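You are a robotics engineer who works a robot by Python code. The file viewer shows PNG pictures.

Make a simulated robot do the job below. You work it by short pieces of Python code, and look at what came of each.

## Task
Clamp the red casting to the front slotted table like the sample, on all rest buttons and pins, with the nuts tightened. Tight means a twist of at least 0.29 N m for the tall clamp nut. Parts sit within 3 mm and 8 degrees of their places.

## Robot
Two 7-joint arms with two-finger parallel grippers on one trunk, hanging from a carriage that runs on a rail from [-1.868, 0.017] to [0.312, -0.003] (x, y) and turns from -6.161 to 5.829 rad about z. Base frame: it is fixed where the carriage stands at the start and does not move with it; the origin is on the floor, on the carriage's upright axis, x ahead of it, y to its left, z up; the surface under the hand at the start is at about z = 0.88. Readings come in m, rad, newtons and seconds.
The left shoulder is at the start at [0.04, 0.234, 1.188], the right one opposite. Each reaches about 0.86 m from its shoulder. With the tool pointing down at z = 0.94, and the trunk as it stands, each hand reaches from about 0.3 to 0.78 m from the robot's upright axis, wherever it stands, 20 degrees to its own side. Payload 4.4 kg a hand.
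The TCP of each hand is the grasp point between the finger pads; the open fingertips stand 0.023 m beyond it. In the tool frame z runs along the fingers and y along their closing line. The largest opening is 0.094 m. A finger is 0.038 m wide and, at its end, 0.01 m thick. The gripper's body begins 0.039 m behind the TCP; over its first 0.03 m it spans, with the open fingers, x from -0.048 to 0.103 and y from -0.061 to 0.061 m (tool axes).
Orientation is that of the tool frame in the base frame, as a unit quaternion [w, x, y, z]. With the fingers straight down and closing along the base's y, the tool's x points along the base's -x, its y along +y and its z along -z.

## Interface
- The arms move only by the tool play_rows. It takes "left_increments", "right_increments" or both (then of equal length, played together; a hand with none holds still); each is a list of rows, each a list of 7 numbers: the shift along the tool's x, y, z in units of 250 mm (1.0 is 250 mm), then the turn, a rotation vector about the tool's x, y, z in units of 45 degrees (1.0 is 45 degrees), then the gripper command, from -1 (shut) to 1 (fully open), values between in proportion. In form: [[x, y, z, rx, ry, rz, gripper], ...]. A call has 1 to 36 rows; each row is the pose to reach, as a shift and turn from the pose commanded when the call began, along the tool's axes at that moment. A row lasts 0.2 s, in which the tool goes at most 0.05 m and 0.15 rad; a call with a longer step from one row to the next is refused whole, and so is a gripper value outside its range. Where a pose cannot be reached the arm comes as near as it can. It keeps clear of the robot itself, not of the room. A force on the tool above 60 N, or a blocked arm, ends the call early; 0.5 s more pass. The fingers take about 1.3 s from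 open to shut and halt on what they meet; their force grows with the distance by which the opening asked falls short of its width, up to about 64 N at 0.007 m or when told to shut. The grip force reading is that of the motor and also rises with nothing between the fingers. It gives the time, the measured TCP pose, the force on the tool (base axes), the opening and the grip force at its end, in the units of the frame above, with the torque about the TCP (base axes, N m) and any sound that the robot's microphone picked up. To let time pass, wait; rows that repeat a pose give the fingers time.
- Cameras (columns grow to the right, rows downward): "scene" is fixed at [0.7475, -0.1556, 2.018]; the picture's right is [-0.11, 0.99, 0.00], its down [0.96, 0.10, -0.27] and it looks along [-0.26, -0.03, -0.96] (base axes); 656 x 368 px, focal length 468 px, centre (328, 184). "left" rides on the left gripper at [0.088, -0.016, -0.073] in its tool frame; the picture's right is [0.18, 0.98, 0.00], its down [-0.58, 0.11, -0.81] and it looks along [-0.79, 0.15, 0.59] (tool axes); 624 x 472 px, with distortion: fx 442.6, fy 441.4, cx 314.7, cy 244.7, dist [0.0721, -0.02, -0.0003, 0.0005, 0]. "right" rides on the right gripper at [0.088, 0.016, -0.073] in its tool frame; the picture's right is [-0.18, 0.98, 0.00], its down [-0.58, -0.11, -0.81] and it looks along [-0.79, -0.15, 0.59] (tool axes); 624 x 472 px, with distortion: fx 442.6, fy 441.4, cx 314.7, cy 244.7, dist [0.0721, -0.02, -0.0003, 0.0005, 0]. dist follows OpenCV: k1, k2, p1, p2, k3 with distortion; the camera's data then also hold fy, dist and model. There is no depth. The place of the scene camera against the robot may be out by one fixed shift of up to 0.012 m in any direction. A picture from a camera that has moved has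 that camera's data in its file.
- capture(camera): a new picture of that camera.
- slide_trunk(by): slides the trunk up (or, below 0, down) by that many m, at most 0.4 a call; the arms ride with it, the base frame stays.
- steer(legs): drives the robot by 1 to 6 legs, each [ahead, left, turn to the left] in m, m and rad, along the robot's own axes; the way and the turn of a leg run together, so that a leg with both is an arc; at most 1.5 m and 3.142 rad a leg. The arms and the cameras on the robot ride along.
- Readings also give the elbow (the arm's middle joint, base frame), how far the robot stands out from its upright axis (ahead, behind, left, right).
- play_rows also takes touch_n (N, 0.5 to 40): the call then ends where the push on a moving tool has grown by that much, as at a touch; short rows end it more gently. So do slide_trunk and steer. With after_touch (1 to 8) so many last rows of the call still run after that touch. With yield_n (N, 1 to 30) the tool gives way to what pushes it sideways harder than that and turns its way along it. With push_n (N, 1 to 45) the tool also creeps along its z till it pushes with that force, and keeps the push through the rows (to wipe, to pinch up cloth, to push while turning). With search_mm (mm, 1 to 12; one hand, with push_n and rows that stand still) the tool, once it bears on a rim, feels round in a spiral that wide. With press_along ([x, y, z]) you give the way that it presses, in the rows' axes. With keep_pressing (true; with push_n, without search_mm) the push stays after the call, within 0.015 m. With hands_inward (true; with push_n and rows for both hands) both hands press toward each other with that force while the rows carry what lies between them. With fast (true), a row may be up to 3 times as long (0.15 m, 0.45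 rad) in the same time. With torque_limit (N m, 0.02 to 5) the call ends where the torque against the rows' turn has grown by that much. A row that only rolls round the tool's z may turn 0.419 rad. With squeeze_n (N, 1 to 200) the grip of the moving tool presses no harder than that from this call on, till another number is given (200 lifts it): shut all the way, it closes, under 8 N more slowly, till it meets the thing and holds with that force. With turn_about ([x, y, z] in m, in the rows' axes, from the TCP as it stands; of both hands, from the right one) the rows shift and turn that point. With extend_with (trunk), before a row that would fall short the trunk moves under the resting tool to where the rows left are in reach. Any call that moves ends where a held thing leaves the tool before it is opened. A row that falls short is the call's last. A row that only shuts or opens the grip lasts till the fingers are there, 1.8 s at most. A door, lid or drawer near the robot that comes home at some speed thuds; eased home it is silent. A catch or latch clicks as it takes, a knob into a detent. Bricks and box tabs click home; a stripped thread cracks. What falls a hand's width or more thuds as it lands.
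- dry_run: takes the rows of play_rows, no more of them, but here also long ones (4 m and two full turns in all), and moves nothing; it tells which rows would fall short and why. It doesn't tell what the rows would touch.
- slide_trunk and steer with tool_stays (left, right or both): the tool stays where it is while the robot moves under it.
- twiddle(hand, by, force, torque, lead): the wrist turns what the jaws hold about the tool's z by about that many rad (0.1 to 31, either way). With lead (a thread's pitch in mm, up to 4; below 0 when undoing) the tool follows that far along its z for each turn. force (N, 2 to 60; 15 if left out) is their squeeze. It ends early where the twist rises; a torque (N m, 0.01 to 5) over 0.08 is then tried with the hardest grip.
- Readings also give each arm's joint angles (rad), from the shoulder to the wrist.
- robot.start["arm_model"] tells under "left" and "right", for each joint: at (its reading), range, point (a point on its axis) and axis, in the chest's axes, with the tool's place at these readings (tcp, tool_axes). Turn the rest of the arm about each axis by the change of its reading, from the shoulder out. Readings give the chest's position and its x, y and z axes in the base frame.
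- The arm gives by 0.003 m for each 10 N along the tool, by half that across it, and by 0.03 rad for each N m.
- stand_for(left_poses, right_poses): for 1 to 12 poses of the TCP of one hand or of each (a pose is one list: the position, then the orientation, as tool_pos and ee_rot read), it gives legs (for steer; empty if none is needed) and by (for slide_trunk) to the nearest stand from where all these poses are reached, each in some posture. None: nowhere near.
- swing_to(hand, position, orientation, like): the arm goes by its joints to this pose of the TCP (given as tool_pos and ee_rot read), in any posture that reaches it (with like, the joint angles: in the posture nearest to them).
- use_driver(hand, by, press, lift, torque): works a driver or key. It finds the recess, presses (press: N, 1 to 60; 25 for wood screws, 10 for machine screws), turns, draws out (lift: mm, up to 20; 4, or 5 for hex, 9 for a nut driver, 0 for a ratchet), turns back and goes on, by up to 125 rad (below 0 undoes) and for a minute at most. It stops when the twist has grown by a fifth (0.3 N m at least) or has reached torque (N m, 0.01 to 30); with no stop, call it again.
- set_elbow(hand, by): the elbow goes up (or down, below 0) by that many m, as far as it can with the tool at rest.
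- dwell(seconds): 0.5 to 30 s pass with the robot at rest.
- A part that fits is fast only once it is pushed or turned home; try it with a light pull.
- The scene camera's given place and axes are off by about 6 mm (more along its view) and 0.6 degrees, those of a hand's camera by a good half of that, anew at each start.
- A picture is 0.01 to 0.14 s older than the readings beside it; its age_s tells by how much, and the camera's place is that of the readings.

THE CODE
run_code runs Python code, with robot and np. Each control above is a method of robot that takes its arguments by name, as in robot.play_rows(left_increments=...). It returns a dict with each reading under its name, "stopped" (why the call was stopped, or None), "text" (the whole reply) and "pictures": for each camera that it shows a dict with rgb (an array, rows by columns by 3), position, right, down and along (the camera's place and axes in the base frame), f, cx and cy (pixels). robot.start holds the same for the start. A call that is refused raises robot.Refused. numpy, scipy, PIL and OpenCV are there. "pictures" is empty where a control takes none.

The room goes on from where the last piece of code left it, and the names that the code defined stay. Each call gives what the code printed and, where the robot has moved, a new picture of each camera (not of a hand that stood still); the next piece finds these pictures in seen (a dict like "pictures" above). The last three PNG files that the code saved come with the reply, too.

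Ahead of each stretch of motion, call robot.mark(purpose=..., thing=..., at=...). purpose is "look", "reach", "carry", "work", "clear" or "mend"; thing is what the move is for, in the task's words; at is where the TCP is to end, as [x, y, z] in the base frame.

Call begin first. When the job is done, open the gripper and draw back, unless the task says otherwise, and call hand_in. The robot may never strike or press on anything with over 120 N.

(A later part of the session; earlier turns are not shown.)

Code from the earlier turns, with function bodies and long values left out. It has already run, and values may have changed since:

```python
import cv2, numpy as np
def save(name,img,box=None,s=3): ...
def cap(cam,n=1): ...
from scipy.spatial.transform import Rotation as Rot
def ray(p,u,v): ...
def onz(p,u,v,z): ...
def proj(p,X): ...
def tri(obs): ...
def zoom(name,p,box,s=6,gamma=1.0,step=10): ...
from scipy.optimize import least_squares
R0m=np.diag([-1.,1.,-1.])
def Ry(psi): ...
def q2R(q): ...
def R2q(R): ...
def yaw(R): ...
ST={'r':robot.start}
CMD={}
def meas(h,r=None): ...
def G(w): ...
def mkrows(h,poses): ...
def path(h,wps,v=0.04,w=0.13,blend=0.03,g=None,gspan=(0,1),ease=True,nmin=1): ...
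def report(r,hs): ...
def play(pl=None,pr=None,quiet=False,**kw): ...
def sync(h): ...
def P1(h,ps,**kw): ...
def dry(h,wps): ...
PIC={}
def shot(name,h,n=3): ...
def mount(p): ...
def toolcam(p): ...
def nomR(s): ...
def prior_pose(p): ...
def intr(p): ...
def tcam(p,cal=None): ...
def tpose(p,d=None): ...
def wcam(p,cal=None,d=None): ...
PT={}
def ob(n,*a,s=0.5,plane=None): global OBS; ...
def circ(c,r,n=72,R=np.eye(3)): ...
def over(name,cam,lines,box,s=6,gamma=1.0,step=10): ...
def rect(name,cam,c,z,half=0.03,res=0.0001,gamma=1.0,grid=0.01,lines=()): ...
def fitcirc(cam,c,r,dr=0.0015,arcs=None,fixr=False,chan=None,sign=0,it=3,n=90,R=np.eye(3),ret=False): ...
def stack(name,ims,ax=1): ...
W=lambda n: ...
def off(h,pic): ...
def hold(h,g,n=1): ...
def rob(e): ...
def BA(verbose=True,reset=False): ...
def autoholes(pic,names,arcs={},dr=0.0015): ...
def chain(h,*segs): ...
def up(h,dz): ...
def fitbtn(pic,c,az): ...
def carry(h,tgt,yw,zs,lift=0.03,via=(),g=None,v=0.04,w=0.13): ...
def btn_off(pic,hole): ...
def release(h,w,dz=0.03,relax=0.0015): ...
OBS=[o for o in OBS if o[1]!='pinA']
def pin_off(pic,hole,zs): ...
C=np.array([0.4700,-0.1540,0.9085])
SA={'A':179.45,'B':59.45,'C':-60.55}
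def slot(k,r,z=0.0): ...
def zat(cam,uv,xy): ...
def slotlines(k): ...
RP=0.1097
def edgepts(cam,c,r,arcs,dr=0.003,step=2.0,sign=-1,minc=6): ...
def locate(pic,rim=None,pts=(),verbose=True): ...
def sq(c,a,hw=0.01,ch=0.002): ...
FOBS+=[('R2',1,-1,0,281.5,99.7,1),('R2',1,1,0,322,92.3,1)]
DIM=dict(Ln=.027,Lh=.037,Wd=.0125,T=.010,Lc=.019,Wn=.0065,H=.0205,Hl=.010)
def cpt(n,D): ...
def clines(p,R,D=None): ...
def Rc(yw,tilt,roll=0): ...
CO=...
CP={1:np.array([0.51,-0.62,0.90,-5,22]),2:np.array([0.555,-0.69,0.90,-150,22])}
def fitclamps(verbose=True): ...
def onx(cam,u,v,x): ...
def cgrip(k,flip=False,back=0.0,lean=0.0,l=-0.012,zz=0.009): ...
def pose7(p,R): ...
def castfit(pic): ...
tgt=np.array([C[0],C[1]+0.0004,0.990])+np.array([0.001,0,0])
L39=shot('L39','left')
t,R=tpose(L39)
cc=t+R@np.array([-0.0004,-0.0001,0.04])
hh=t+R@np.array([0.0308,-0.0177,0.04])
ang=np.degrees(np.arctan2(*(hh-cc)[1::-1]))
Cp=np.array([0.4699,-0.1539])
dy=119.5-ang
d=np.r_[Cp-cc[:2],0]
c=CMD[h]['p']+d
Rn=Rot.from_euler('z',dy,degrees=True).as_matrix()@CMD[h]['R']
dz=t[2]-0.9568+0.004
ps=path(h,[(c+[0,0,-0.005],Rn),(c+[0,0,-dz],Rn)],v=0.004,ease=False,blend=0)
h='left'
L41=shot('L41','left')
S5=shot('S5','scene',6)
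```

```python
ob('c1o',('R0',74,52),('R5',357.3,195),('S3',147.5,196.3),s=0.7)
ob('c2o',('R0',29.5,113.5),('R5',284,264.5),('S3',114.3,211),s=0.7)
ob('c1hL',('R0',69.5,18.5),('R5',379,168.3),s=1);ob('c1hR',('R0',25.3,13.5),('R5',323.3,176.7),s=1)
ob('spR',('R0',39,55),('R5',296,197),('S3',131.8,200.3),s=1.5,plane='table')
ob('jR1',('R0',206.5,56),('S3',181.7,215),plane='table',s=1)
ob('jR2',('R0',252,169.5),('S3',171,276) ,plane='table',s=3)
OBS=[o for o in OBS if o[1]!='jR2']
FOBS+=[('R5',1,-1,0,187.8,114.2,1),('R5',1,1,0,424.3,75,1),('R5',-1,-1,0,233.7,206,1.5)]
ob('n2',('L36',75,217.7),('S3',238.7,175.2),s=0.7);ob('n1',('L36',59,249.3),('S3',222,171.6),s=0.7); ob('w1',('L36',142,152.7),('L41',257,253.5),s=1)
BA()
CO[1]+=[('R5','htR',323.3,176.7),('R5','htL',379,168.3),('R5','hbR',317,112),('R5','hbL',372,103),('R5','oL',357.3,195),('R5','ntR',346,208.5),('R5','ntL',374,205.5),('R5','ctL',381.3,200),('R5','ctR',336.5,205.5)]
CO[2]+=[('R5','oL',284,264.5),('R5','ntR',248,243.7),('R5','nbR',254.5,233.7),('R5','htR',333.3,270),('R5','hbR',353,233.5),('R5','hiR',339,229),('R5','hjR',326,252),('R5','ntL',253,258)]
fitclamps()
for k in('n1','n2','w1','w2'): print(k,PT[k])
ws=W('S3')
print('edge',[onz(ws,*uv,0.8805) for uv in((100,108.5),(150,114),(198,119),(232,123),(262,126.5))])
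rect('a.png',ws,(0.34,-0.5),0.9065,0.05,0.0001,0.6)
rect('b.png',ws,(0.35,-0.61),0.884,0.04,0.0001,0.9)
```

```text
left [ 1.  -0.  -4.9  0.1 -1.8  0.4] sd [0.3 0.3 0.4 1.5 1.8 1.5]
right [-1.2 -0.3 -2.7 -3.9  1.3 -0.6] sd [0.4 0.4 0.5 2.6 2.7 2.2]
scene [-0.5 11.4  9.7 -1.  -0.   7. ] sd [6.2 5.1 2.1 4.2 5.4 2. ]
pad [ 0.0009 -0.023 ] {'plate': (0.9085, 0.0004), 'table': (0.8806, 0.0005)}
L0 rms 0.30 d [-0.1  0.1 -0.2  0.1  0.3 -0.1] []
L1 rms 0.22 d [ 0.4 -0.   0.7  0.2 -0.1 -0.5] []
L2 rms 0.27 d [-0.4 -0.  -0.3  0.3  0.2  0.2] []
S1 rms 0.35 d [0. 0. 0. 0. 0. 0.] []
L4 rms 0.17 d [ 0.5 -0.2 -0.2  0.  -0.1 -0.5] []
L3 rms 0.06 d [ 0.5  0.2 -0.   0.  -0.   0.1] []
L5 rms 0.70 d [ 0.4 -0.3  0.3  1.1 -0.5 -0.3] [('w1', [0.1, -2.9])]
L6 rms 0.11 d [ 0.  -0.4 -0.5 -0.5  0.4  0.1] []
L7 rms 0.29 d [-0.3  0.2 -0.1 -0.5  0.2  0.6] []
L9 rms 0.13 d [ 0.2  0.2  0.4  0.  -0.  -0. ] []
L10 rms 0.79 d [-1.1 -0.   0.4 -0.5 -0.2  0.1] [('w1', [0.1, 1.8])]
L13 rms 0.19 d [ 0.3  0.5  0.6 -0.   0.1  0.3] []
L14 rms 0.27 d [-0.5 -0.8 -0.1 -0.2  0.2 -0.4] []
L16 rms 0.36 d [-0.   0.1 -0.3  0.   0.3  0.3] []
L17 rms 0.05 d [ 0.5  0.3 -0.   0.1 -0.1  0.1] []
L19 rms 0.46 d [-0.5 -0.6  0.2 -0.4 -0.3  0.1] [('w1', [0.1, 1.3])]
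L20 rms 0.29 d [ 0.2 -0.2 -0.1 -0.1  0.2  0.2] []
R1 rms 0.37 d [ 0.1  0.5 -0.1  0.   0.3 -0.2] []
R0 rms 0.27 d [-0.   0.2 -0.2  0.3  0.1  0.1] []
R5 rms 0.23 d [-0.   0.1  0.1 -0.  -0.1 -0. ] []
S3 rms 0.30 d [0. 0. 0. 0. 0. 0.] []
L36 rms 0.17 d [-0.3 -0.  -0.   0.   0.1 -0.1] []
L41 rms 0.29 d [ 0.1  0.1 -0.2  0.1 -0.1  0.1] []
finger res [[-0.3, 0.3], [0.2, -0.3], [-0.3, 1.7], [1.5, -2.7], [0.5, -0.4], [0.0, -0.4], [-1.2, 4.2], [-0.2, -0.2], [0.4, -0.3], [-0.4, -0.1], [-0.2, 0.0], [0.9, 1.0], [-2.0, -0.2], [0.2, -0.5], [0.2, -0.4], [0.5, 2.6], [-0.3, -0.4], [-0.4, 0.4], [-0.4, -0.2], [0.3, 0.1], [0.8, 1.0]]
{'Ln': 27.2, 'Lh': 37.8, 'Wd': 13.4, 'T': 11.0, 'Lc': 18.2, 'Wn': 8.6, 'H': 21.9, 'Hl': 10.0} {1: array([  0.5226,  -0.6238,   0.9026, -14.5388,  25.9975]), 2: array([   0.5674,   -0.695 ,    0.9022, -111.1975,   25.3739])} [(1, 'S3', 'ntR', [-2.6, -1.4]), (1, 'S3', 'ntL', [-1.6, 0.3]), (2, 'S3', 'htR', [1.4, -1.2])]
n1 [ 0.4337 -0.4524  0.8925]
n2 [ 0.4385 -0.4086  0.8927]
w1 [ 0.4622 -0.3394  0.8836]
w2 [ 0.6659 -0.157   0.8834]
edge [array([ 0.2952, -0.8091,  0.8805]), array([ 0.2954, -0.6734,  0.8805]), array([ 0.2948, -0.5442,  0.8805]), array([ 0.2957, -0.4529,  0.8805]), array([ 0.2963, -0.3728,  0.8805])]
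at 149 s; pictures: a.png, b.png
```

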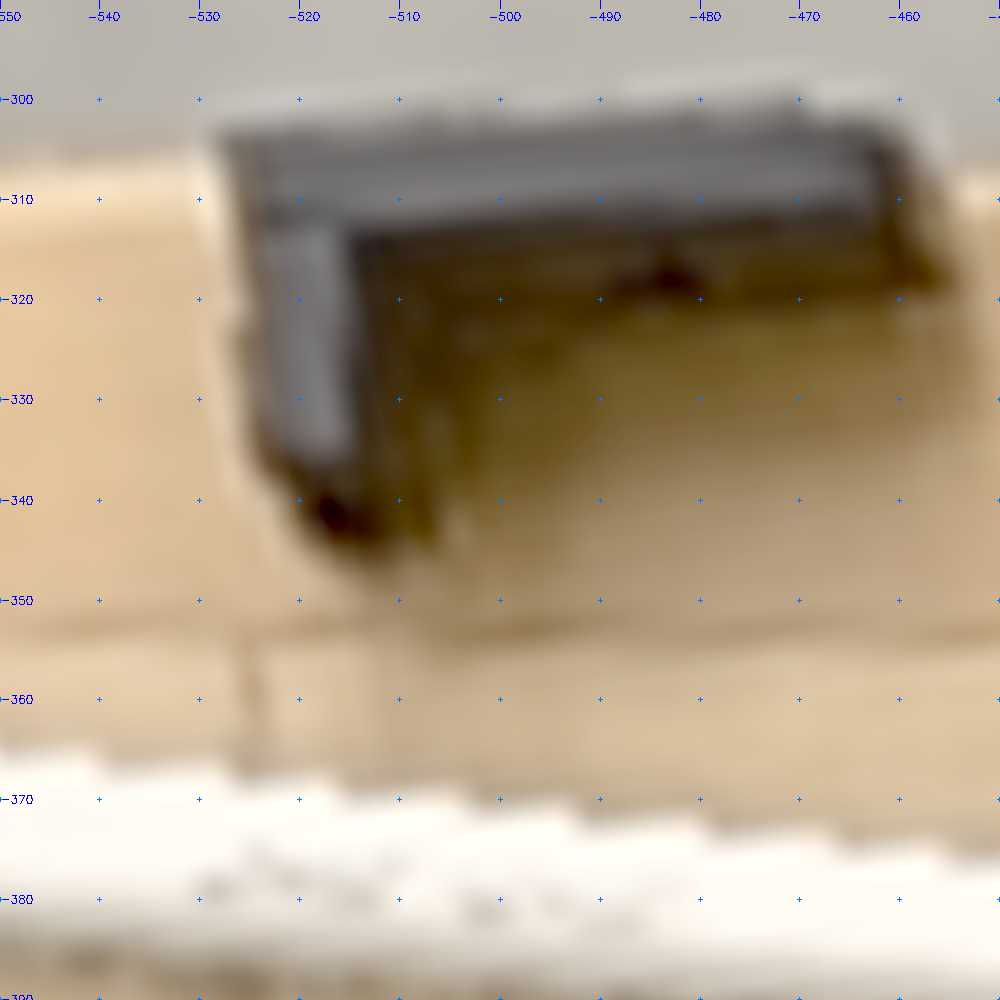

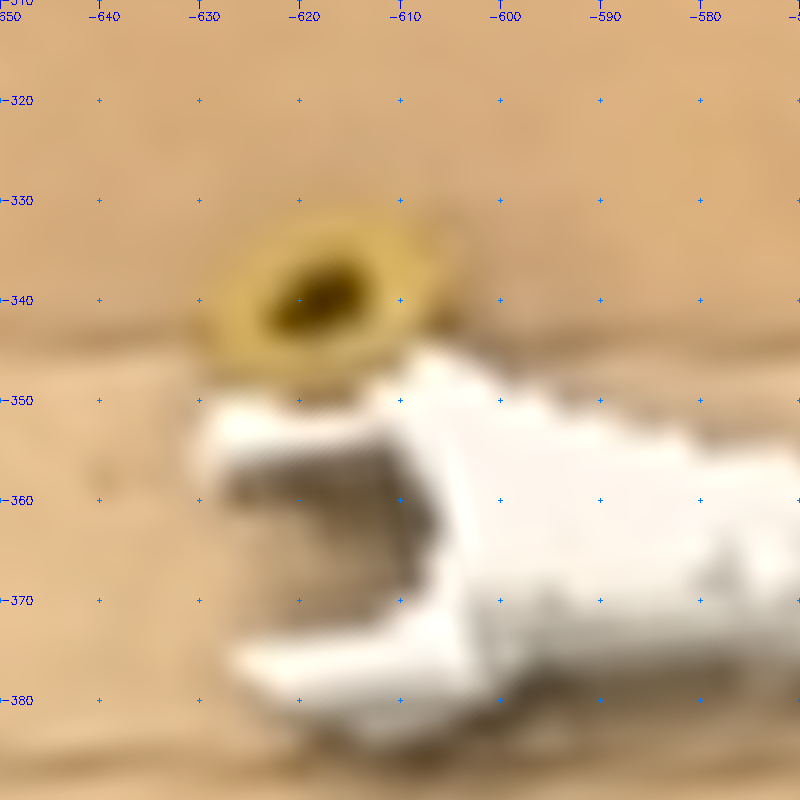

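```python
AM=robot.start['arm_model']
def fk(h,q,chest):
    m=AM[h]; R=np.eye(3); t=np.zeros(3); pts=[]
    for i in range(7):
        p=np.array(m['point'][i]); a=np.array(m['axis'][i]); pts.append(R@p+t+chest)
        Ri=Rot.from_rotvec(a/np.linalg.norm(a)*(q[i]-m['at'][i])).as_matrix()
        t=t+R@(p-Ri@p); R=R@Ri
    return R@np.array(m['tcp'])+t+chest,R@np.array(m['tool_axes']).T,np.array(pts)
def ik(h,p,R,chest,q0,wc=0.02):
    lo,hi=np.array(AM[h]['range']).T
    def f(q):
        t,Rt,_=fk(h,q,chest); m=np.minimum(q-lo,hi-q)
        return np.r_[(t-p)*10,Rot.from_matrix(R.T@Rt).as_rotvec()*2,wc*0.1*(q-q0),wc*np.maximum(0.35-m,0)*3]
    s=least_squares(f,np.clip(q0,lo+1e-3,hi-1e-3),bounds=(lo,hi),max_nfev=60); q=s.x; t,Rt,pts=fk(h,q,chest)
    return q,np.linalg.norm(t-p),np.minimum(q-lo,hi-q).min(),pts
r=ST['r']; q=np.array(r['right_joint angles']); ch=np.array(r['chest position']); print(q,fk('right',q,ch)[0],r['right_tool_pos'],r['stands out'])
# clamp 3 on its side: x=nose(+y), z=up(-x)
a3=np.radians(92.0); n3=np.array([np.cos(a3),np.sin(a3),0]); u3=np.array([-n3[1],n3[0],0]); R3c=np.stack([n3,np.cross(u3,n3),u3],1); p3c=np.array([0.3025,-0.487,0.894])
print(R3c)
Rend=np.array([[0,1,0],[1,0,0],[0,0,-1.]])  # tool axes in clamp frame: x=+s, y=+l, z=-up
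print(R3c@Rend, np.linalg.det(Rend))
def cl(k,z=0.9405): return slot(k,0.0672,z),Rc(SA[k]+180,0)
keys={'c1':cgrip(1),'c1h':cgrip(1,0,0.05),'c2':cgrip(2,1),'c2h':cgrip(2,1,0.05),'A':(slot('A',0.08,0.95),Ry(0)),'Ah':(slot('A',0.08,1.02),Ry(0)),'B':(slot('B',0.08,1.02),Ry(59.5)),'w2':(np.array([0.666,-0.157,0.904]),Ry(90)),'w3':(np.array([0.342,-0.618,0.906]),Ry(16)),'n3':(np.array([0.38,-0.378,0.91]),Ry(0))}
Rside=R3c@Rend
if Rside[2,0]<0: Rend=Rend@np.diag([-1,-1,1.]); Rside=R3c@Rend
print('side',Rside)
keys['c3']=(np.array([0.29,-0.492,0.902]),Rside); keys['c3h']=(np.array([0.23,-0.492,0.93]),Rside)
keys['C3']=(slot('C',0.072,0.955),cl('C')[1]@Rend); print(yaw(keys['C3'][1]))
for cx,cz in((0.06,1.19),(0.09,1.19),(0.09,1.24),(0.12,1.19)):
    print(cx,cz)
    for k,(p,R) in keys.items():
        qq,e,m,pts=ik('right',p,R,np.array([cx,0,cz]),q); print('  ',k,np.round(qq,2),'err %.3f margin %.2f'%(e,m),'elbow',np.round(pts[3],2))
```

```text
[ 1.166  1.487 -1.234  1.592  1.534 -1.504  0.36 ] [ 0.4267 -0.6031  0.9977] [0.4262, -0.6037, 0.9979] [0.477, 0.094, 0.585, 0.676]
[[-0.0349 -0.     -0.9994]
 [ 0.9994  0.     -0.0349]
 [ 0.     -1.      0.    ]]
[[ 0.     -0.0349  0.9994]
 [ 0.      0.9994  0.0349]
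 [-1.      0.      0.    ]] 1.0
side [[ 0.      0.0349  0.9994]
 [ 0.     -0.9994  0.0349]
 [ 1.      0.      0.    ]]
-150.55
0.06 1.19
   c1 [ 1.53  1.13 -1.95  1.    1.83 -1.66  0.08] err 0.000 margin 0.35 elbow [ 0.29 -0.56  1.17]
   c1h [ 1.73  1.04 -2.22  0.91  1.98 -1.68  0.02] err 0.000 margin 0.33 elbow [ 0.31 -0.55  1.2 ]
   c2 [ 1.12  1.04 -1.03  0.47  1.77 -1.55 -1.84] err 0.000 margin 0.44 elbow [ 0.3  -0.54  1.11]
   c2h [ 1.24  1.05 -1.06  0.4   1.73 -1.64 -1.88] err 0.000 margin 0.36 elbow [ 0.3  -0.55  1.14]
   A [ 1.21  0.79 -1.46  2.41  1.29 -1.66  1.6 ] err 0.000 margin 0.10 elbow [ 0.37 -0.48  1.09]
   Ah [ 1.44  0.79 -1.45  2.44  1.53 -1.66  1.65] err 0.000 margin 0.07 elbow [ 0.38 -0.48  1.16]
   B [ 1.46  0.55 -1.46  1.98  1.5  -1.66  0.39] err 0.000 margin 0.35 elbow [ 0.43 -0.4   1.16]
   w2 [ 1.34  0.49 -1.54  1.36  1.39 -1.45 -0.7 ] err 0.000 margin 0.56 elbow [ 0.44 -0.38  1.11]
   w3 [ 1.05  1.8  -1.53  1.86  1.55 -1.09 -0.21] err 0.000 margin 0.65 elbow [ 0.05 -0.61  1.22]
   n3 [ 0.98  1.47 -1.37  2.33  1.26 -1.33  0.89] err 0.000 margin 0.18 elbow [ 0.16 -0.6   1.16]
   c3 [ 0.7   1.73 -2.11  2.15  1.54  1.37  2.7 ] err 0.000 margin 0.30 elbow [ 0.07 -0.61  1.2 ]
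   c3h [ 1.83  2.57 -2.35  2.22  2.86 -0.34  1.19] err 0.035 margin 0.00 elbow [-0.19 -0.46  1.09]
   C3 [ 2.08  0.63 -2.57  1.85  2.29 -0.83  3.  ] err 0.030 margin 0.00 elbow [ 0.39 -0.44  1.32]
0.09 1.19
   c1 [ 1.52  1.23 -1.91  1.15  1.78 -1.66  0.14] err 0.000 margin 0.35 elbow [ 0.28 -0.58  1.17]
   c1h [ 1.78  1.15 -2.22  1.07  1.92 -1.67  0.09] err 0.000 margin 0.33 elbow [ 0.31 -0.57  1.21]
   c2 [ 0.99  1.18 -1.02  0.73  1.86 -1.5  -1.75] err 0.000 margin 0.51 elbow [ 0.28 -0.57  1.11]
   c2h [ 1.1   1.21 -1.03  0.69  1.83 -1.59 -1.77] err 0.000 margin 0.41 elbow [ 0.28 -0.57  1.13]
   A [ 1.21  0.79 -1.5   2.5   1.27 -1.66  1.69] err 0.000 margin 0.01 elbow [ 0.4  -0.48  1.09]
   Ah [ 1.44  0.78 -1.46  2.51  1.55 -1.66  1.72] err 0.004 margin 0.00 elbow [ 0.42 -0.48  1.15]
   B [ 1.46  0.56 -1.46  2.09  1.51 -1.66  0.48] err 0.000 margin 0.35 elbow [ 0.46 -0.41  1.16]
   w2 [ 1.28  0.55 -1.47  1.5   1.33 -1.5  -0.62] err 0.000 margin 0.51 elbow [ 0.45 -0.4   1.1 ]
   w3 [ 1.07  1.87 -1.58  1.92  1.54 -1.05 -0.23] err 0.000 margin 0.60 elbow [ 0.06 -0.6   1.23]
   n3 [ 0.97  1.54 -1.41  2.41  1.22 -1.3   0.92] err 0.000 margin 0.10 elbow [ 0.17 -0.61  1.17]
   c3 [ 0.47  1.72 -2.    2.15  1.5   1.48  2.7 ] err 0.000 margin 0.30 elbow [ 0.11 -0.61  1.21]
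   c3h [ 1.75  2.57 -2.32  2.2   2.86 -0.41  1.19] err 0.044 margin 0.00 elbow [-0.16 -0.46  1.11]
   C3 [ 2.09  0.68 -2.57  1.93  2.27 -0.83  3.  ] err 0.034 margin 0.00 elbow [ 0.4  -0.46  1.32]
0.09 1.24
   c1 [ 1.18  1.19 -1.54  1.07  1.66 -1.66  0.12] err 0.000 margin 0.35 elbow [ 0.29 -0.57  1.18]
   c1h [ 1.49  1.15 -1.91  1.01  1.81 -1.66  0.08] err 0.000 margin 0.35 elbow [ 0.31 -0.56  1.22]
   c2 [ 0.93  1.1  -0.99  0.6   1.85 -1.45 -1.85] err 0.000 margin 0.56 elbow [ 0.3  -0.56  1.14]
   c2h [ 1.02  1.15 -1.01  0.59  1.84 -1.53 -1.85] err 0.000 margin 0.47 elbow [ 0.29 -0.56  1.16]
   A [ 1.04  0.79 -1.49  2.45  1.1  -1.66  1.62] err 0.000 margin 0.07 elbow [ 0.38 -0.48  1.1 ]
   Ah [ 1.28  0.79 -1.49  2.51  1.35 -1.66  1.7 ] err 0.001 margin 0.00 elbow [ 0.4  -0.48  1.16]
   B [ 1.35  0.56 -1.49  2.07  1.39 -1.63  0.46] err 0.000 margin 0.38 elbow [ 0.46 -0.41  1.17]
   w2 [ 1.22  0.52 -1.51  1.44  1.28 -1.42 -0.64] err 0.000 margin 0.59 elbow [ 0.45 -0.4   1.12]
   w3 [ 0.98  1.8  -1.64  1.86  1.51 -0.91 -0.2 ] err 0.000 margin 0.66 elbow [ 0.08 -0.61  1.27]
   n3 [ 0.87  1.48 -1.46  2.34  1.1  -1.21  0.95] err 0.000 margin 0.17 elbow [ 0.18 -0.6   1.2 ]
   c3 [ 0.42  1.57 -1.99  2.02  1.54  1.56  2.7 ] err 0.000 margin 0.30 elbow [ 0.13 -0.61  1.21]
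   c3h [ 1.84  2.57 -2.45  2.08  2.86 -0.49  1.09] err 0.037 margin 0.00 elbow [-0.16 -0.46  1.14]
   C3 [ 1.96  0.67 -2.57  1.88  2.23 -0.74  3.  ] err 0.034 margin 0.00 elbow [ 0.42 -0.45  1.33]
0.12 1.19
   c1 [ 1.5   1.32 -1.87  1.27  1.75 -1.66  0.18] err 0.000 margin 0.35 elbow [ 0.28 -0.59  1.17]
   c1h [ 1.83  1.25 -2.22  1.21  1.86 -1.68  0.14] err 0.000 margin 0.33 elbow [ 0.3  -0.58  1.21]
   c2 [ 0.91  1.3  -1.04  0.9   1.96 -1.43 -1.72] err 0.000 margin 0.58 elbow [ 0.27 -0.59  1.13]
   c2h [ 1.02  1.33 -1.05  0.86  1.93 -1.54 -1.73] err 0.000 margin 0.47 elbow [ 0.27 -0.59  1.14]
   A [ 1.21  0.77 -1.52  2.51  1.31 -1.67  1.73] err 0.015 margin 0.00 elbow [ 0.43 -0.47  1.09]
   Ah [ 1.44  0.75 -1.47  2.51  1.61 -1.67  1.77] err 0.022 margin 0.00 elbow [ 0.45 -0.47  1.15]
   B [ 1.46  0.57 -1.47  2.18  1.51 -1.66  0.57] err 0.000 margin 0.33 elbow [ 0.49 -0.41  1.16]
   w2 [ 1.27  0.6  -1.48  1.63  1.32 -1.51 -0.54] err 0.000 margin 0.50 elbow [ 0.47 -0.42  1.09]
   w3 [ 1.09  1.94 -1.64  1.97  1.53 -1.02 -0.25] err 0.000 margin 0.55 elbow [ 0.06 -0.59  1.24]
   n3 [ 0.96  1.6  -1.45  2.49  1.18 -1.26  0.95] err 0.000 margin 0.03 elbow [ 0.18 -0.61  1.18]
   c3 [ 1.52  2.32 -2.57  2.19  1.02  0.75  3.  ] err 0.016 margin 0.00 elbow [-0.08 -0.52  1.17]
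   c3h [ 1.69  2.57 -2.31  2.16  2.86 -0.5   1.18] err 0.053 margin 0.00 elbow [-0.14 -0.46  1.13]
   C3 [ 2.1   0.74 -2.57  2.    2.24 -0.82  3.  ] err 0.038 margin 0.00 elbow [ 0.42 -0.47  1.31]
at 149 s; pictures: none, as the robot has not moved
```

```python
h='right'
pg,Rg=cgrip(1); o=off(h,'R5'); print(pg,o)
ps=path(h,[(pg+[-0.012,0.003,0.05]+o,Rg),(pg+[0,0,0.035]+o,Rg)],g=G(0.044),v=0.03,blend=0.02)
d=robot.dry_run(right_increments=mkrows(h,ps+[(pg+o,Rg,0)])); print(d['text'])
if 'every row' in d['text']:
    robot.mark(purpose='reach',thing='first clamp',at=list(pg))
    r=P1(h,ps)
    R6=shot('R6','right')
    over('a.png',W('R6'),clines(CP[1][:3],Rc(*CP[1][3:])),(200,0,430,220),5,0.5,step=10)
```

```text
[ 0.516  -0.622   0.9159] [-0.0013 -0.0006  0.0031]
every row is in reach
right pos [ 0.5166 -0.6215  0.9507] yaw -14.2 tilt [-24.34   6.06] err_mm [ 1.9  1.2 -3.3] F [0.0, -0.2, 0.4] T [0.01, 0.01, 0.01] gap 0.0444 gf 0.0
t 150.8 stopped: None | right joints allow a turn about the tool's z of: [2.967, -2.967]
at 151 s; pictures: scene, right, a.png
```

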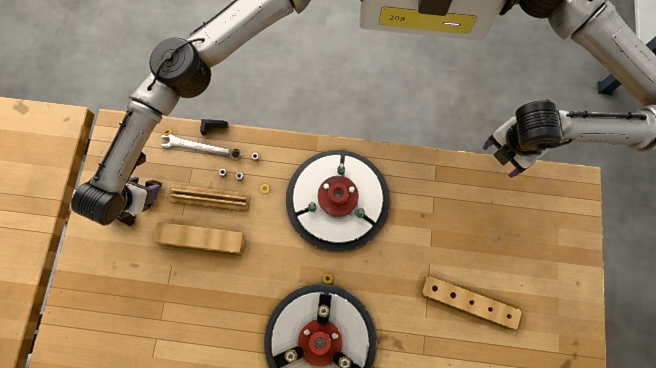

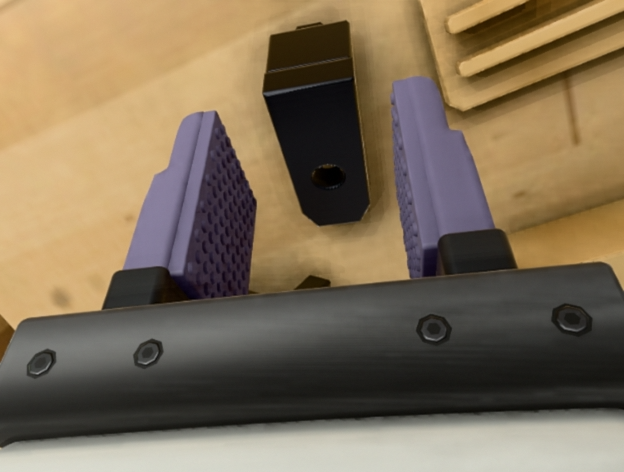

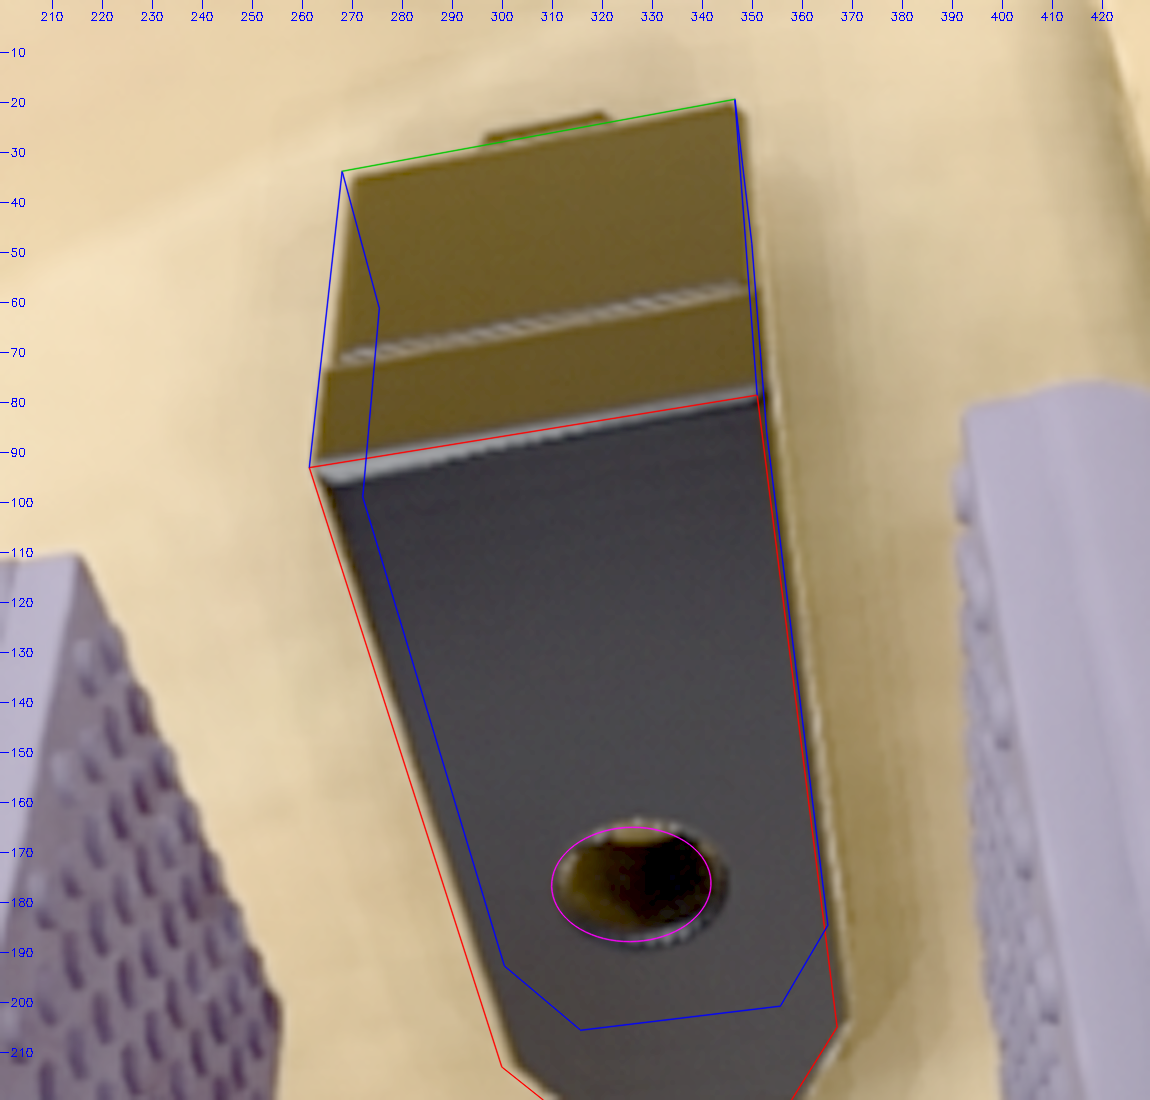

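```python
h='right'
CO[1]+=[('R6','htR',262.5,94),('R6','htL',353,78.3),('R6','hbR',269.5,35),('R6','hbL',348.5,20),('R6','oL',328,176.3),('R6','ctR',302.5,211.5),('R6','ctL',369.5,203.5),('R6','ntR',316.5,225.5),('R6','ntL',361,220)]
fitclamps()
pg,Rg=cgrip(1); t,R=tpose(R6); print(Rot.from_matrix(Rg@R.T).as_rotvec(degrees=True))
tgt=pg+off(h,'R6')+R@np.array([0,0.0002,0])
r=P1(h,chain(h,lambda:path(h,[(tgt,None)],v=0.015,g=G(0.038)),lambda:hold(h,-1)),squeeze_n=200)
R7=shot('R7','right')
zoom('a.png',R7,(220,50,420,295),5,0.5,step=10)
```

```text
{'Ln': 27.1, 'Lh': 37.4, 'Wd': 13.5, 'T': 11.1, 'Lc': 17.8, 'Wn': 8.9, 'H': 21.9, 'Hl': 9.9} {1: array([  0.5226,  -0.6232,   0.9027, -14.1971,  25.8034]), 2: array([   0.5673,   -0.6949,    0.9023, -111.7489,   25.1168])} [(1, 'S3', 'ntR', [-2.5, -1.4]), (1, 'R5', 'ntL', [1.7, -0.9]), (1, 'R5', 'ctL', [1.5, -0.5]), (1, 'R6', 'ctR', [-1.6, 0.7]), (1, 'R6', 'ntL', [-1.7, 0.2])]
[ 0.0544 -0.2518  0.0754]
right pos [ 0.5157 -0.622   0.9156] yaw -14.1 tilt [-24.43   6.18] err_mm [ 1.   1.  -3.8] F [-0.1, 0.6, -0.2] T [-0.03, -0.04, 0.01] gap 0.0275 gf 63.9
t 152.6 stopped: None | right joints allow a turn about the tool's z of: [3.142, -2.793]
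at 153 s; pictures: scene, right, a.png
```

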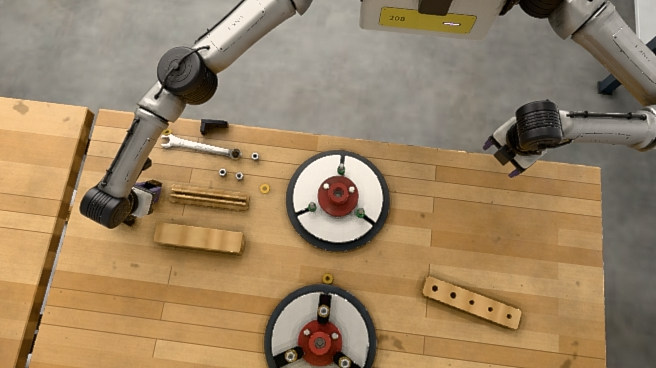

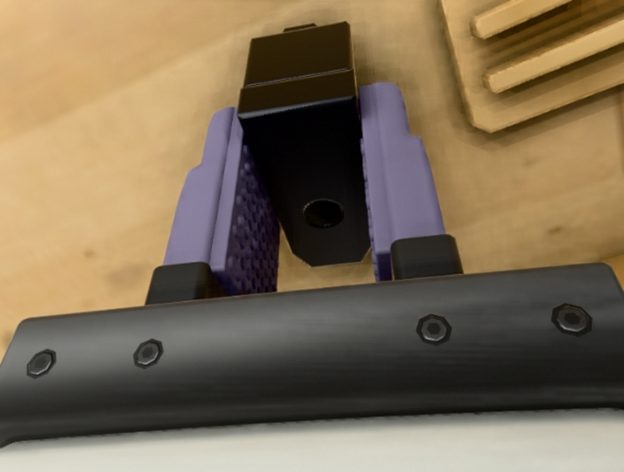

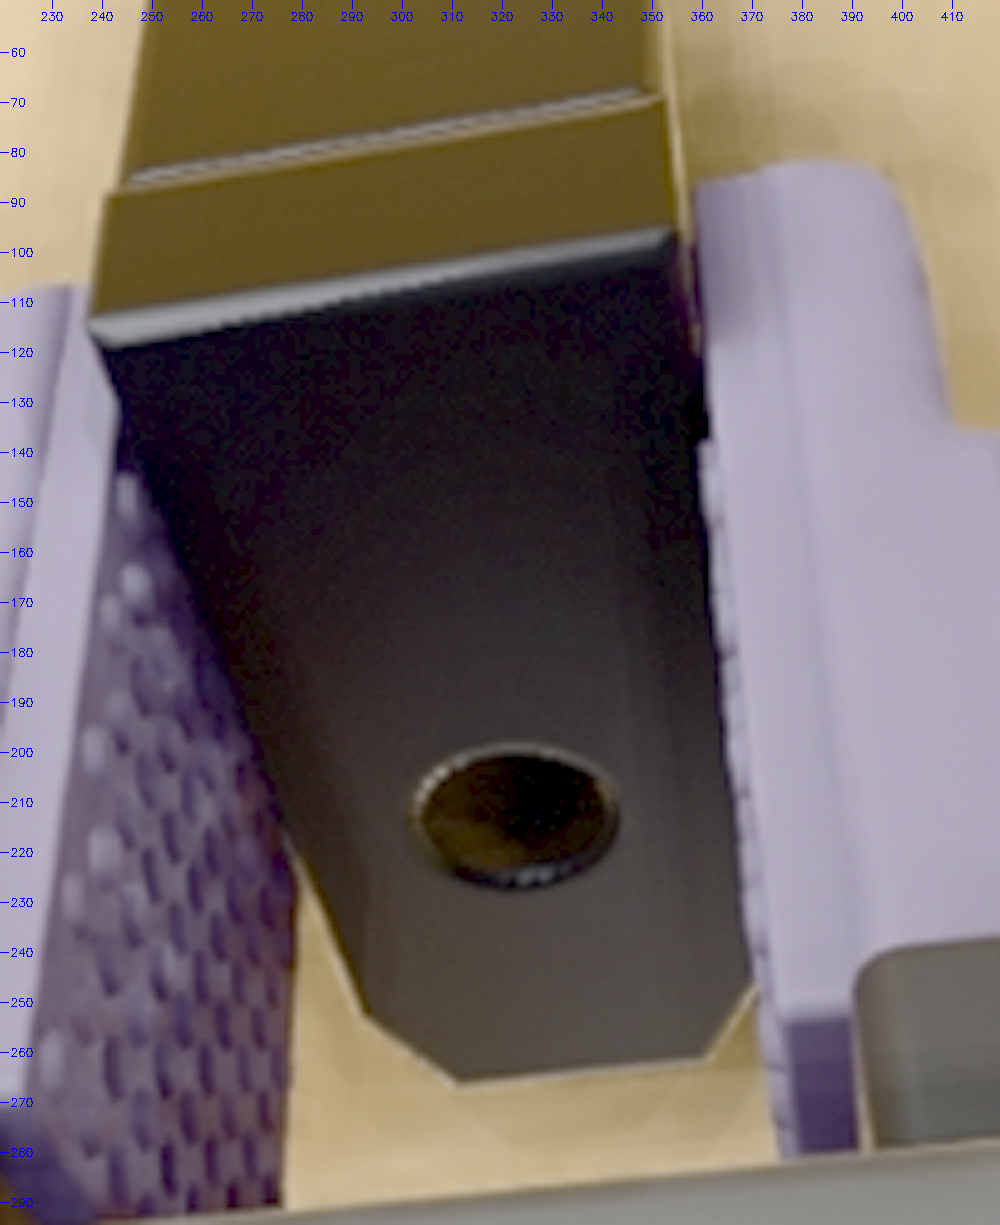

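```python
h='right'
def inhand(pic,obs,p0,R0_,sig=(0.002,0.0004,0.002,0.4,2.0,0.4),verbose=True):
    T=tcam(PIC[pic])
    def f(x):
        R=Rot.from_rotvec(x[3:],degrees=True).as_matrix()@R0_; p=p0+x[:3]
        return np.r_[x/np.array(sig),np.concatenate([rob((proj(T,p+R@cpt(n,DIM))-(u,v))/(0.6 if n=='oL' else 1.5)) for n,u,v in obs])]
    s=least_squares(f,np.zeros(6),x_scale=[.001]*3+[1]*3); x=s.x
    if verbose: print('inhand',p0+x[:3],'rot',np.round(x[3:],2),'res',np.round(s.fun[6:],1))
    return p0+x[:3],Rot.from_rotvec(x[3:],degrees=True).as_matrix()@R0_
t,R=tpose(R7); print('by world',R.T@(CP[1][:3]-t),Rot.from_matrix(R.T@Rc(*CP[1][3:])@R0m.T).as_rotvec(degrees=True))
p_in,R_in=inhand('R7',[('htR',237,115.5),('htL',355.5,96.5),('hbR',251,39),('hbL',349,21.5),('oL',323,212.5),('ctR',292.5,253),('ntR',311,266),('ntL',360.5,261),('ctL',370.5,246)],np.array([-0.012,0,0.009]),R0m,sig=(0.001,0.0004,0.001,0.4,0.7,0.4))
def tool_for(pc,Rcl,p_in,R_in):
    Rt=Rcl@R_in.T; return pc-Rt@p_in,Rt
pt,Rt=tool_for(slot('A',0.0675,0.983),Rc(SA['A']+180,0),p_in,R_in); print(pt,yaw(Rt),Rt[:2,2])
robot.mark(purpose='carry',thing='first clamp',at=list(pt-[0,0,0.042]))
o=np.array([-0.001,-0.0005,0.002]); c=CMD[h]['p']
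ps=chain(h,lambda:path(h,[(c+[0,0,0.02],None)],v=0.015,ease=False),lambda:path(h,[(c+[-0.02,0.04,0.075],Ry(-10)@Rot.from_euler('y',0).as_matrix()),(np.r_[pt[:2]+[0,-0.01],1.012]+o,Rt),(pt+o,Rt)],blend=0.04))
d=robot.dry_run(right_increments=mkrows(h,ps+[(pt+o-[0,0,0.045],Rt,-1)])); print(d['text'])
if 'every row' in d['text']:
    r=P1(h,ps)
    R8=shot('R8','right')
    for a in range(-180,180,15): print(a,np.round(proj(W('R8'),C+RP*np.array([np.cos(np.radians(a)),np.sin(np.radians(a)),0]))),end='; ')
    over('a.png',W('R8'),[circ(C,RP,200),circ([C[0],C[1],0.9275],0.05),circ([C[0],C[1],0.9555],0.0223)],(0,0,624,290),2.5,0.8,step=20)
```

```text
by world [-0.012   0.0009  0.0088] [-0.0175 -0.1925 -0.0577]
inhand [-0.0118  0.0002  0.0094] rot [-0.15 -0.5   0.15] res [ 1.  -0.2 -0.4  0.4 -0.4  0.  -0.2 -0.3 -0.5  0.6 -0.8 -0.5 -0.5  0.2  0.8  0.1  1.6 -1.6]
[ 0.3908 -0.1534  0.9925] -0.4004109421135443 [-0.0087 -0.0025]
every row is in reach
right pos [ 0.3894 -0.1526  0.9917] yaw -0.2 tilt [-0.34 -0.23] err_mm [-0.4  1.3 -2.8] F [-0.3, -0.8, -2.5] T [-0.06, -0.01, -0.02] gap 0.0274 gf 64.1
t 156.8 stopped: None | right joints allow a turn about the tool's z of: [1.571, -4.363]
-180 [293. -49.]; -165 [212. -18.]; -150 [153.  29.]; -135 [121.  82.]; -120 [112. 133.]; -105 [121. 179.]; -90 [143. 216.]; -75 [173. 246.]; -60 [207. 268.]; -45 [244. 284.]; -30 [283. 293.]; -15 [322. 298.]; 0 [363. 297.]; 15 [403. 290.]; 30 [444. 278.]; 45 [483. 260.]; 60 [519. 235.]; 75 [551. 202.]; 90 [575. 160.]; 105 [584. 111.]; 120 [573.  58.]; 135 [536.   6.]; 150 [471. -35.]; 165 [385. -55.];
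at 157 s; pictures: scene, right, a.png
```

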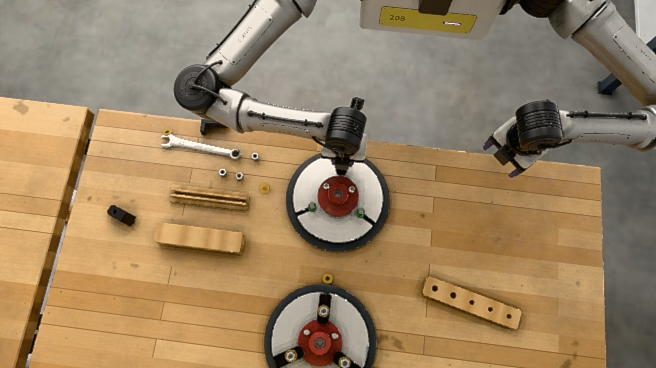

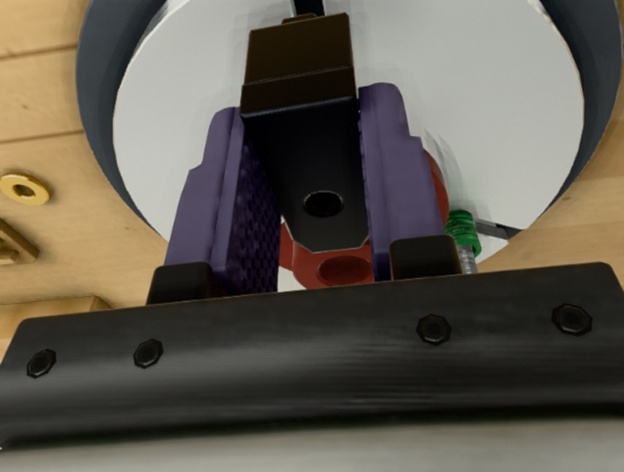

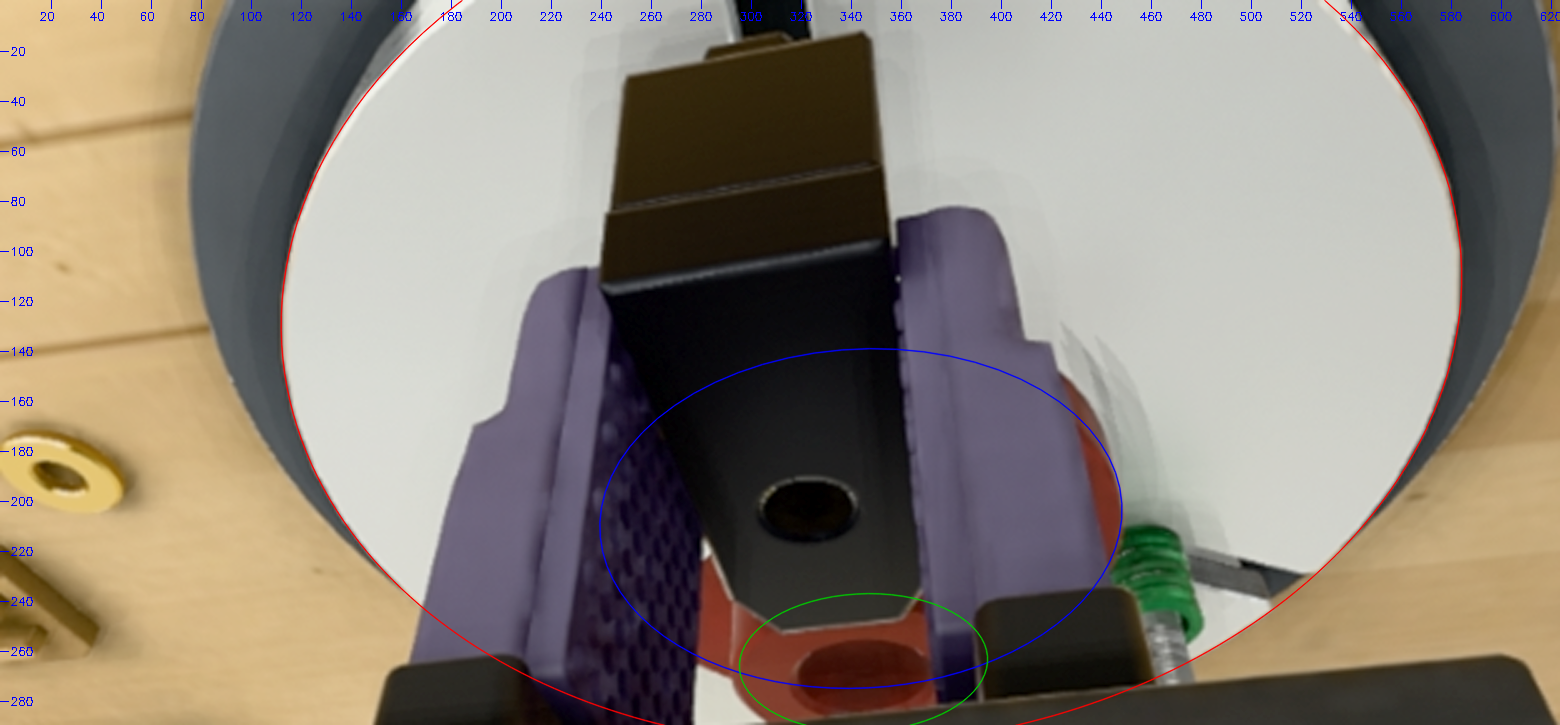

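```python
h='right'
R8b=shot('R8b','right'); S6=shot('S6','scene',4)
zoom('a.png',R8b,(220,0,420,275),4.5,0.5,step=10)
p_in,R_in=inhand('R8',[('htR',239.7,114),('htL',355,95),('hbR',250,30.5),('hbL',348,12),('oL',322.7,203.2),('ctR',292.7,240),('ntR',311,253),('ntL',359.5,247.5),('ctL',368.5,234)],np.array([-0.012,0,0.012]),R0m,sig=(0.004,0.0004,0.004,0.4,6,0.4))
stack('b.png',[zoom(None,S5,(130,110,280,260),5,0.9),zoom(None,S6,(130,110,280,260),5,0.9)])
```

```text
inhand [-0.0126  0.0001  0.0139] rot [-0.17  3.32  0.23] res [ 0.4 -0.7 -0.3  0.2 -0.5  0.1 -0.3  0.3 -0.2  0.5 -0.5  0.1 -0.5 -0.   0.6  0.1  1.9 -1.6]
at 157 s; pictures: a.png, b.png
```

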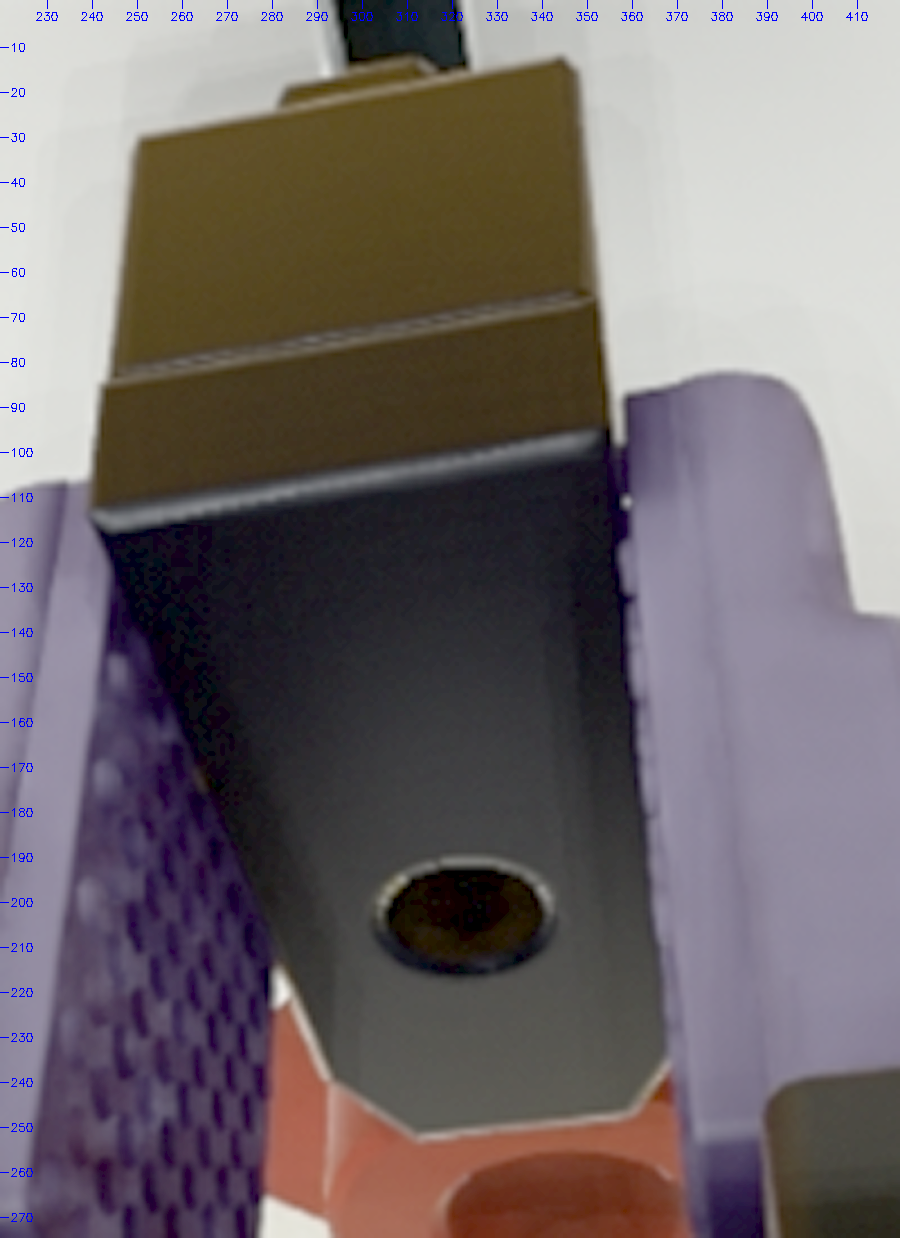

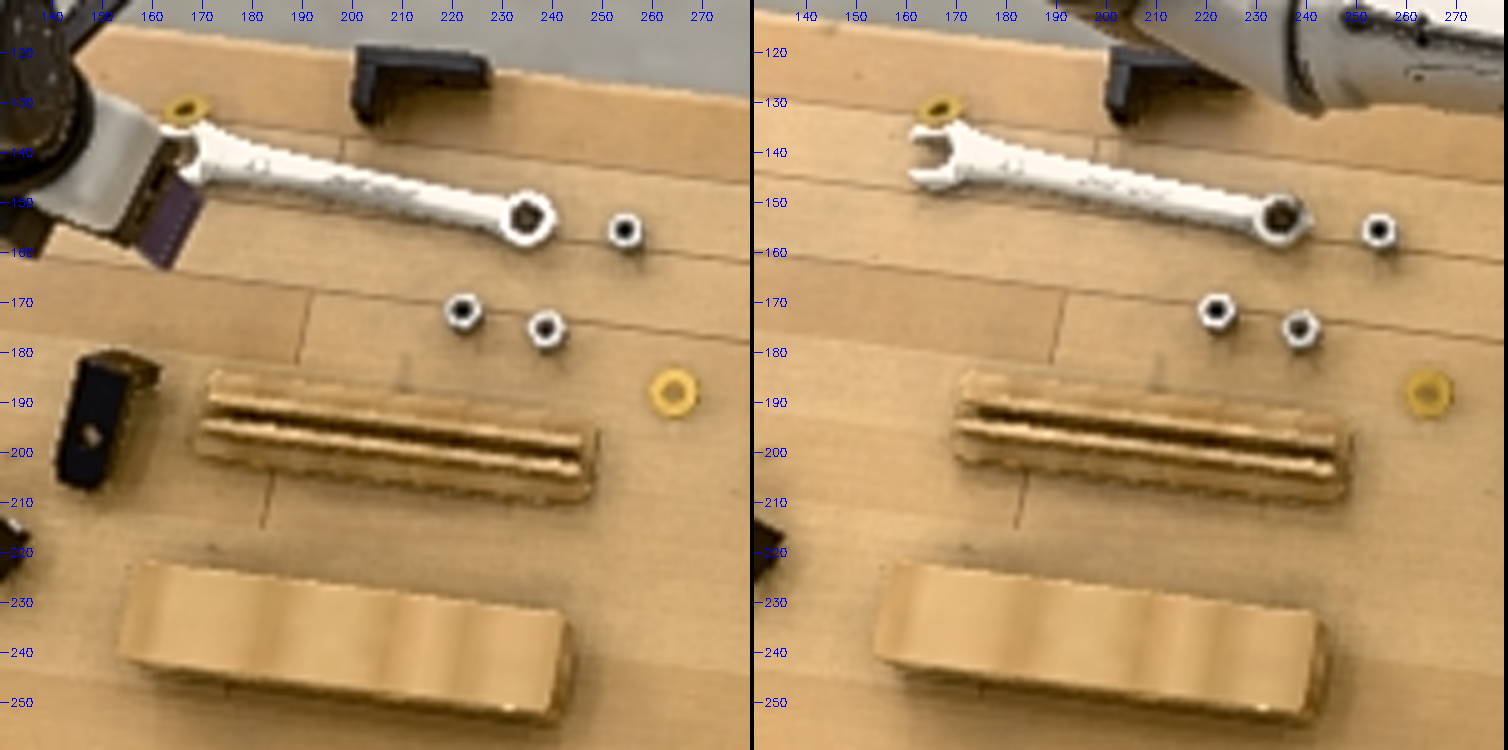

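```python
h='right'
locate('L40',[(-152,-140),(-28,-12)]); locate('L41',[(-171,-134),(-105,-70),(-27,14)],[('w1',257,253.5,1.5)])
locate('R8',[(-160,-85),(70,132)],[('w1',23.5,189.5,1.5)])
stack('a.png',[over(None,W('L40'),[circ(slot('A',0.0672,0.9575),0.0039),circ(slot('A',0.0672,0.929),0.01)],(0,20,140,200),5),over(None,W('L40'),[circ(slot('B',0.0672,0.9575),0.0039)],(520,0,624,60),5),over(None,W('L41'),[circ(slot('C',0.0672,0.9575),0.0039),circ(slot('C',0.0672,0.929),0.01)],(330,150,400,260),7)])
for k,n,uv in(('A','L40',(35,173)),('B','L40',(576,15.5)),('C','L41',(361.7,238.5))): print(k,onz(W(n),*uv,0.9575),slot(k,0.0672))
t,R=tpose(R8); print('hole top',t+R@p_in,'axis',(R@R_in)[:,2])
```

```text
L40 d [-0.2  0.   0.2  0.   0.1 -0. ] n 12 rim rms mm 0.19 pts [] tcp [ 0.4705 -0.1535  0.9576]
L41 d [ 0.6  0.6  0.6  0.4 -0.5 -0.1] n 55 rim rms mm 0.17 pts [-0.3 -0.5] tcp [ 0.4719 -0.1534  0.9964]
R8 d [-0.   0.   0.5  0.3  0.2  0.1] n 67 rim rms mm 0.12 pts [0.4 0.1] tcp [ 0.3899 -0.1524  0.9914]
A [ 0.4025 -0.1533  0.9575] [ 0.4028 -0.1534  0.    ]
B [ 0.5054 -0.0956  0.9575] [ 0.5042 -0.0961  0.    ]
C [ 0.5042 -0.2132  0.9575] [ 0.503  -0.2125  0.    ]
hole top [ 0.4024 -0.1524  0.9774] axis [0.0646 0.0021 0.9979]
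at 157 s; pictures: a.png
```

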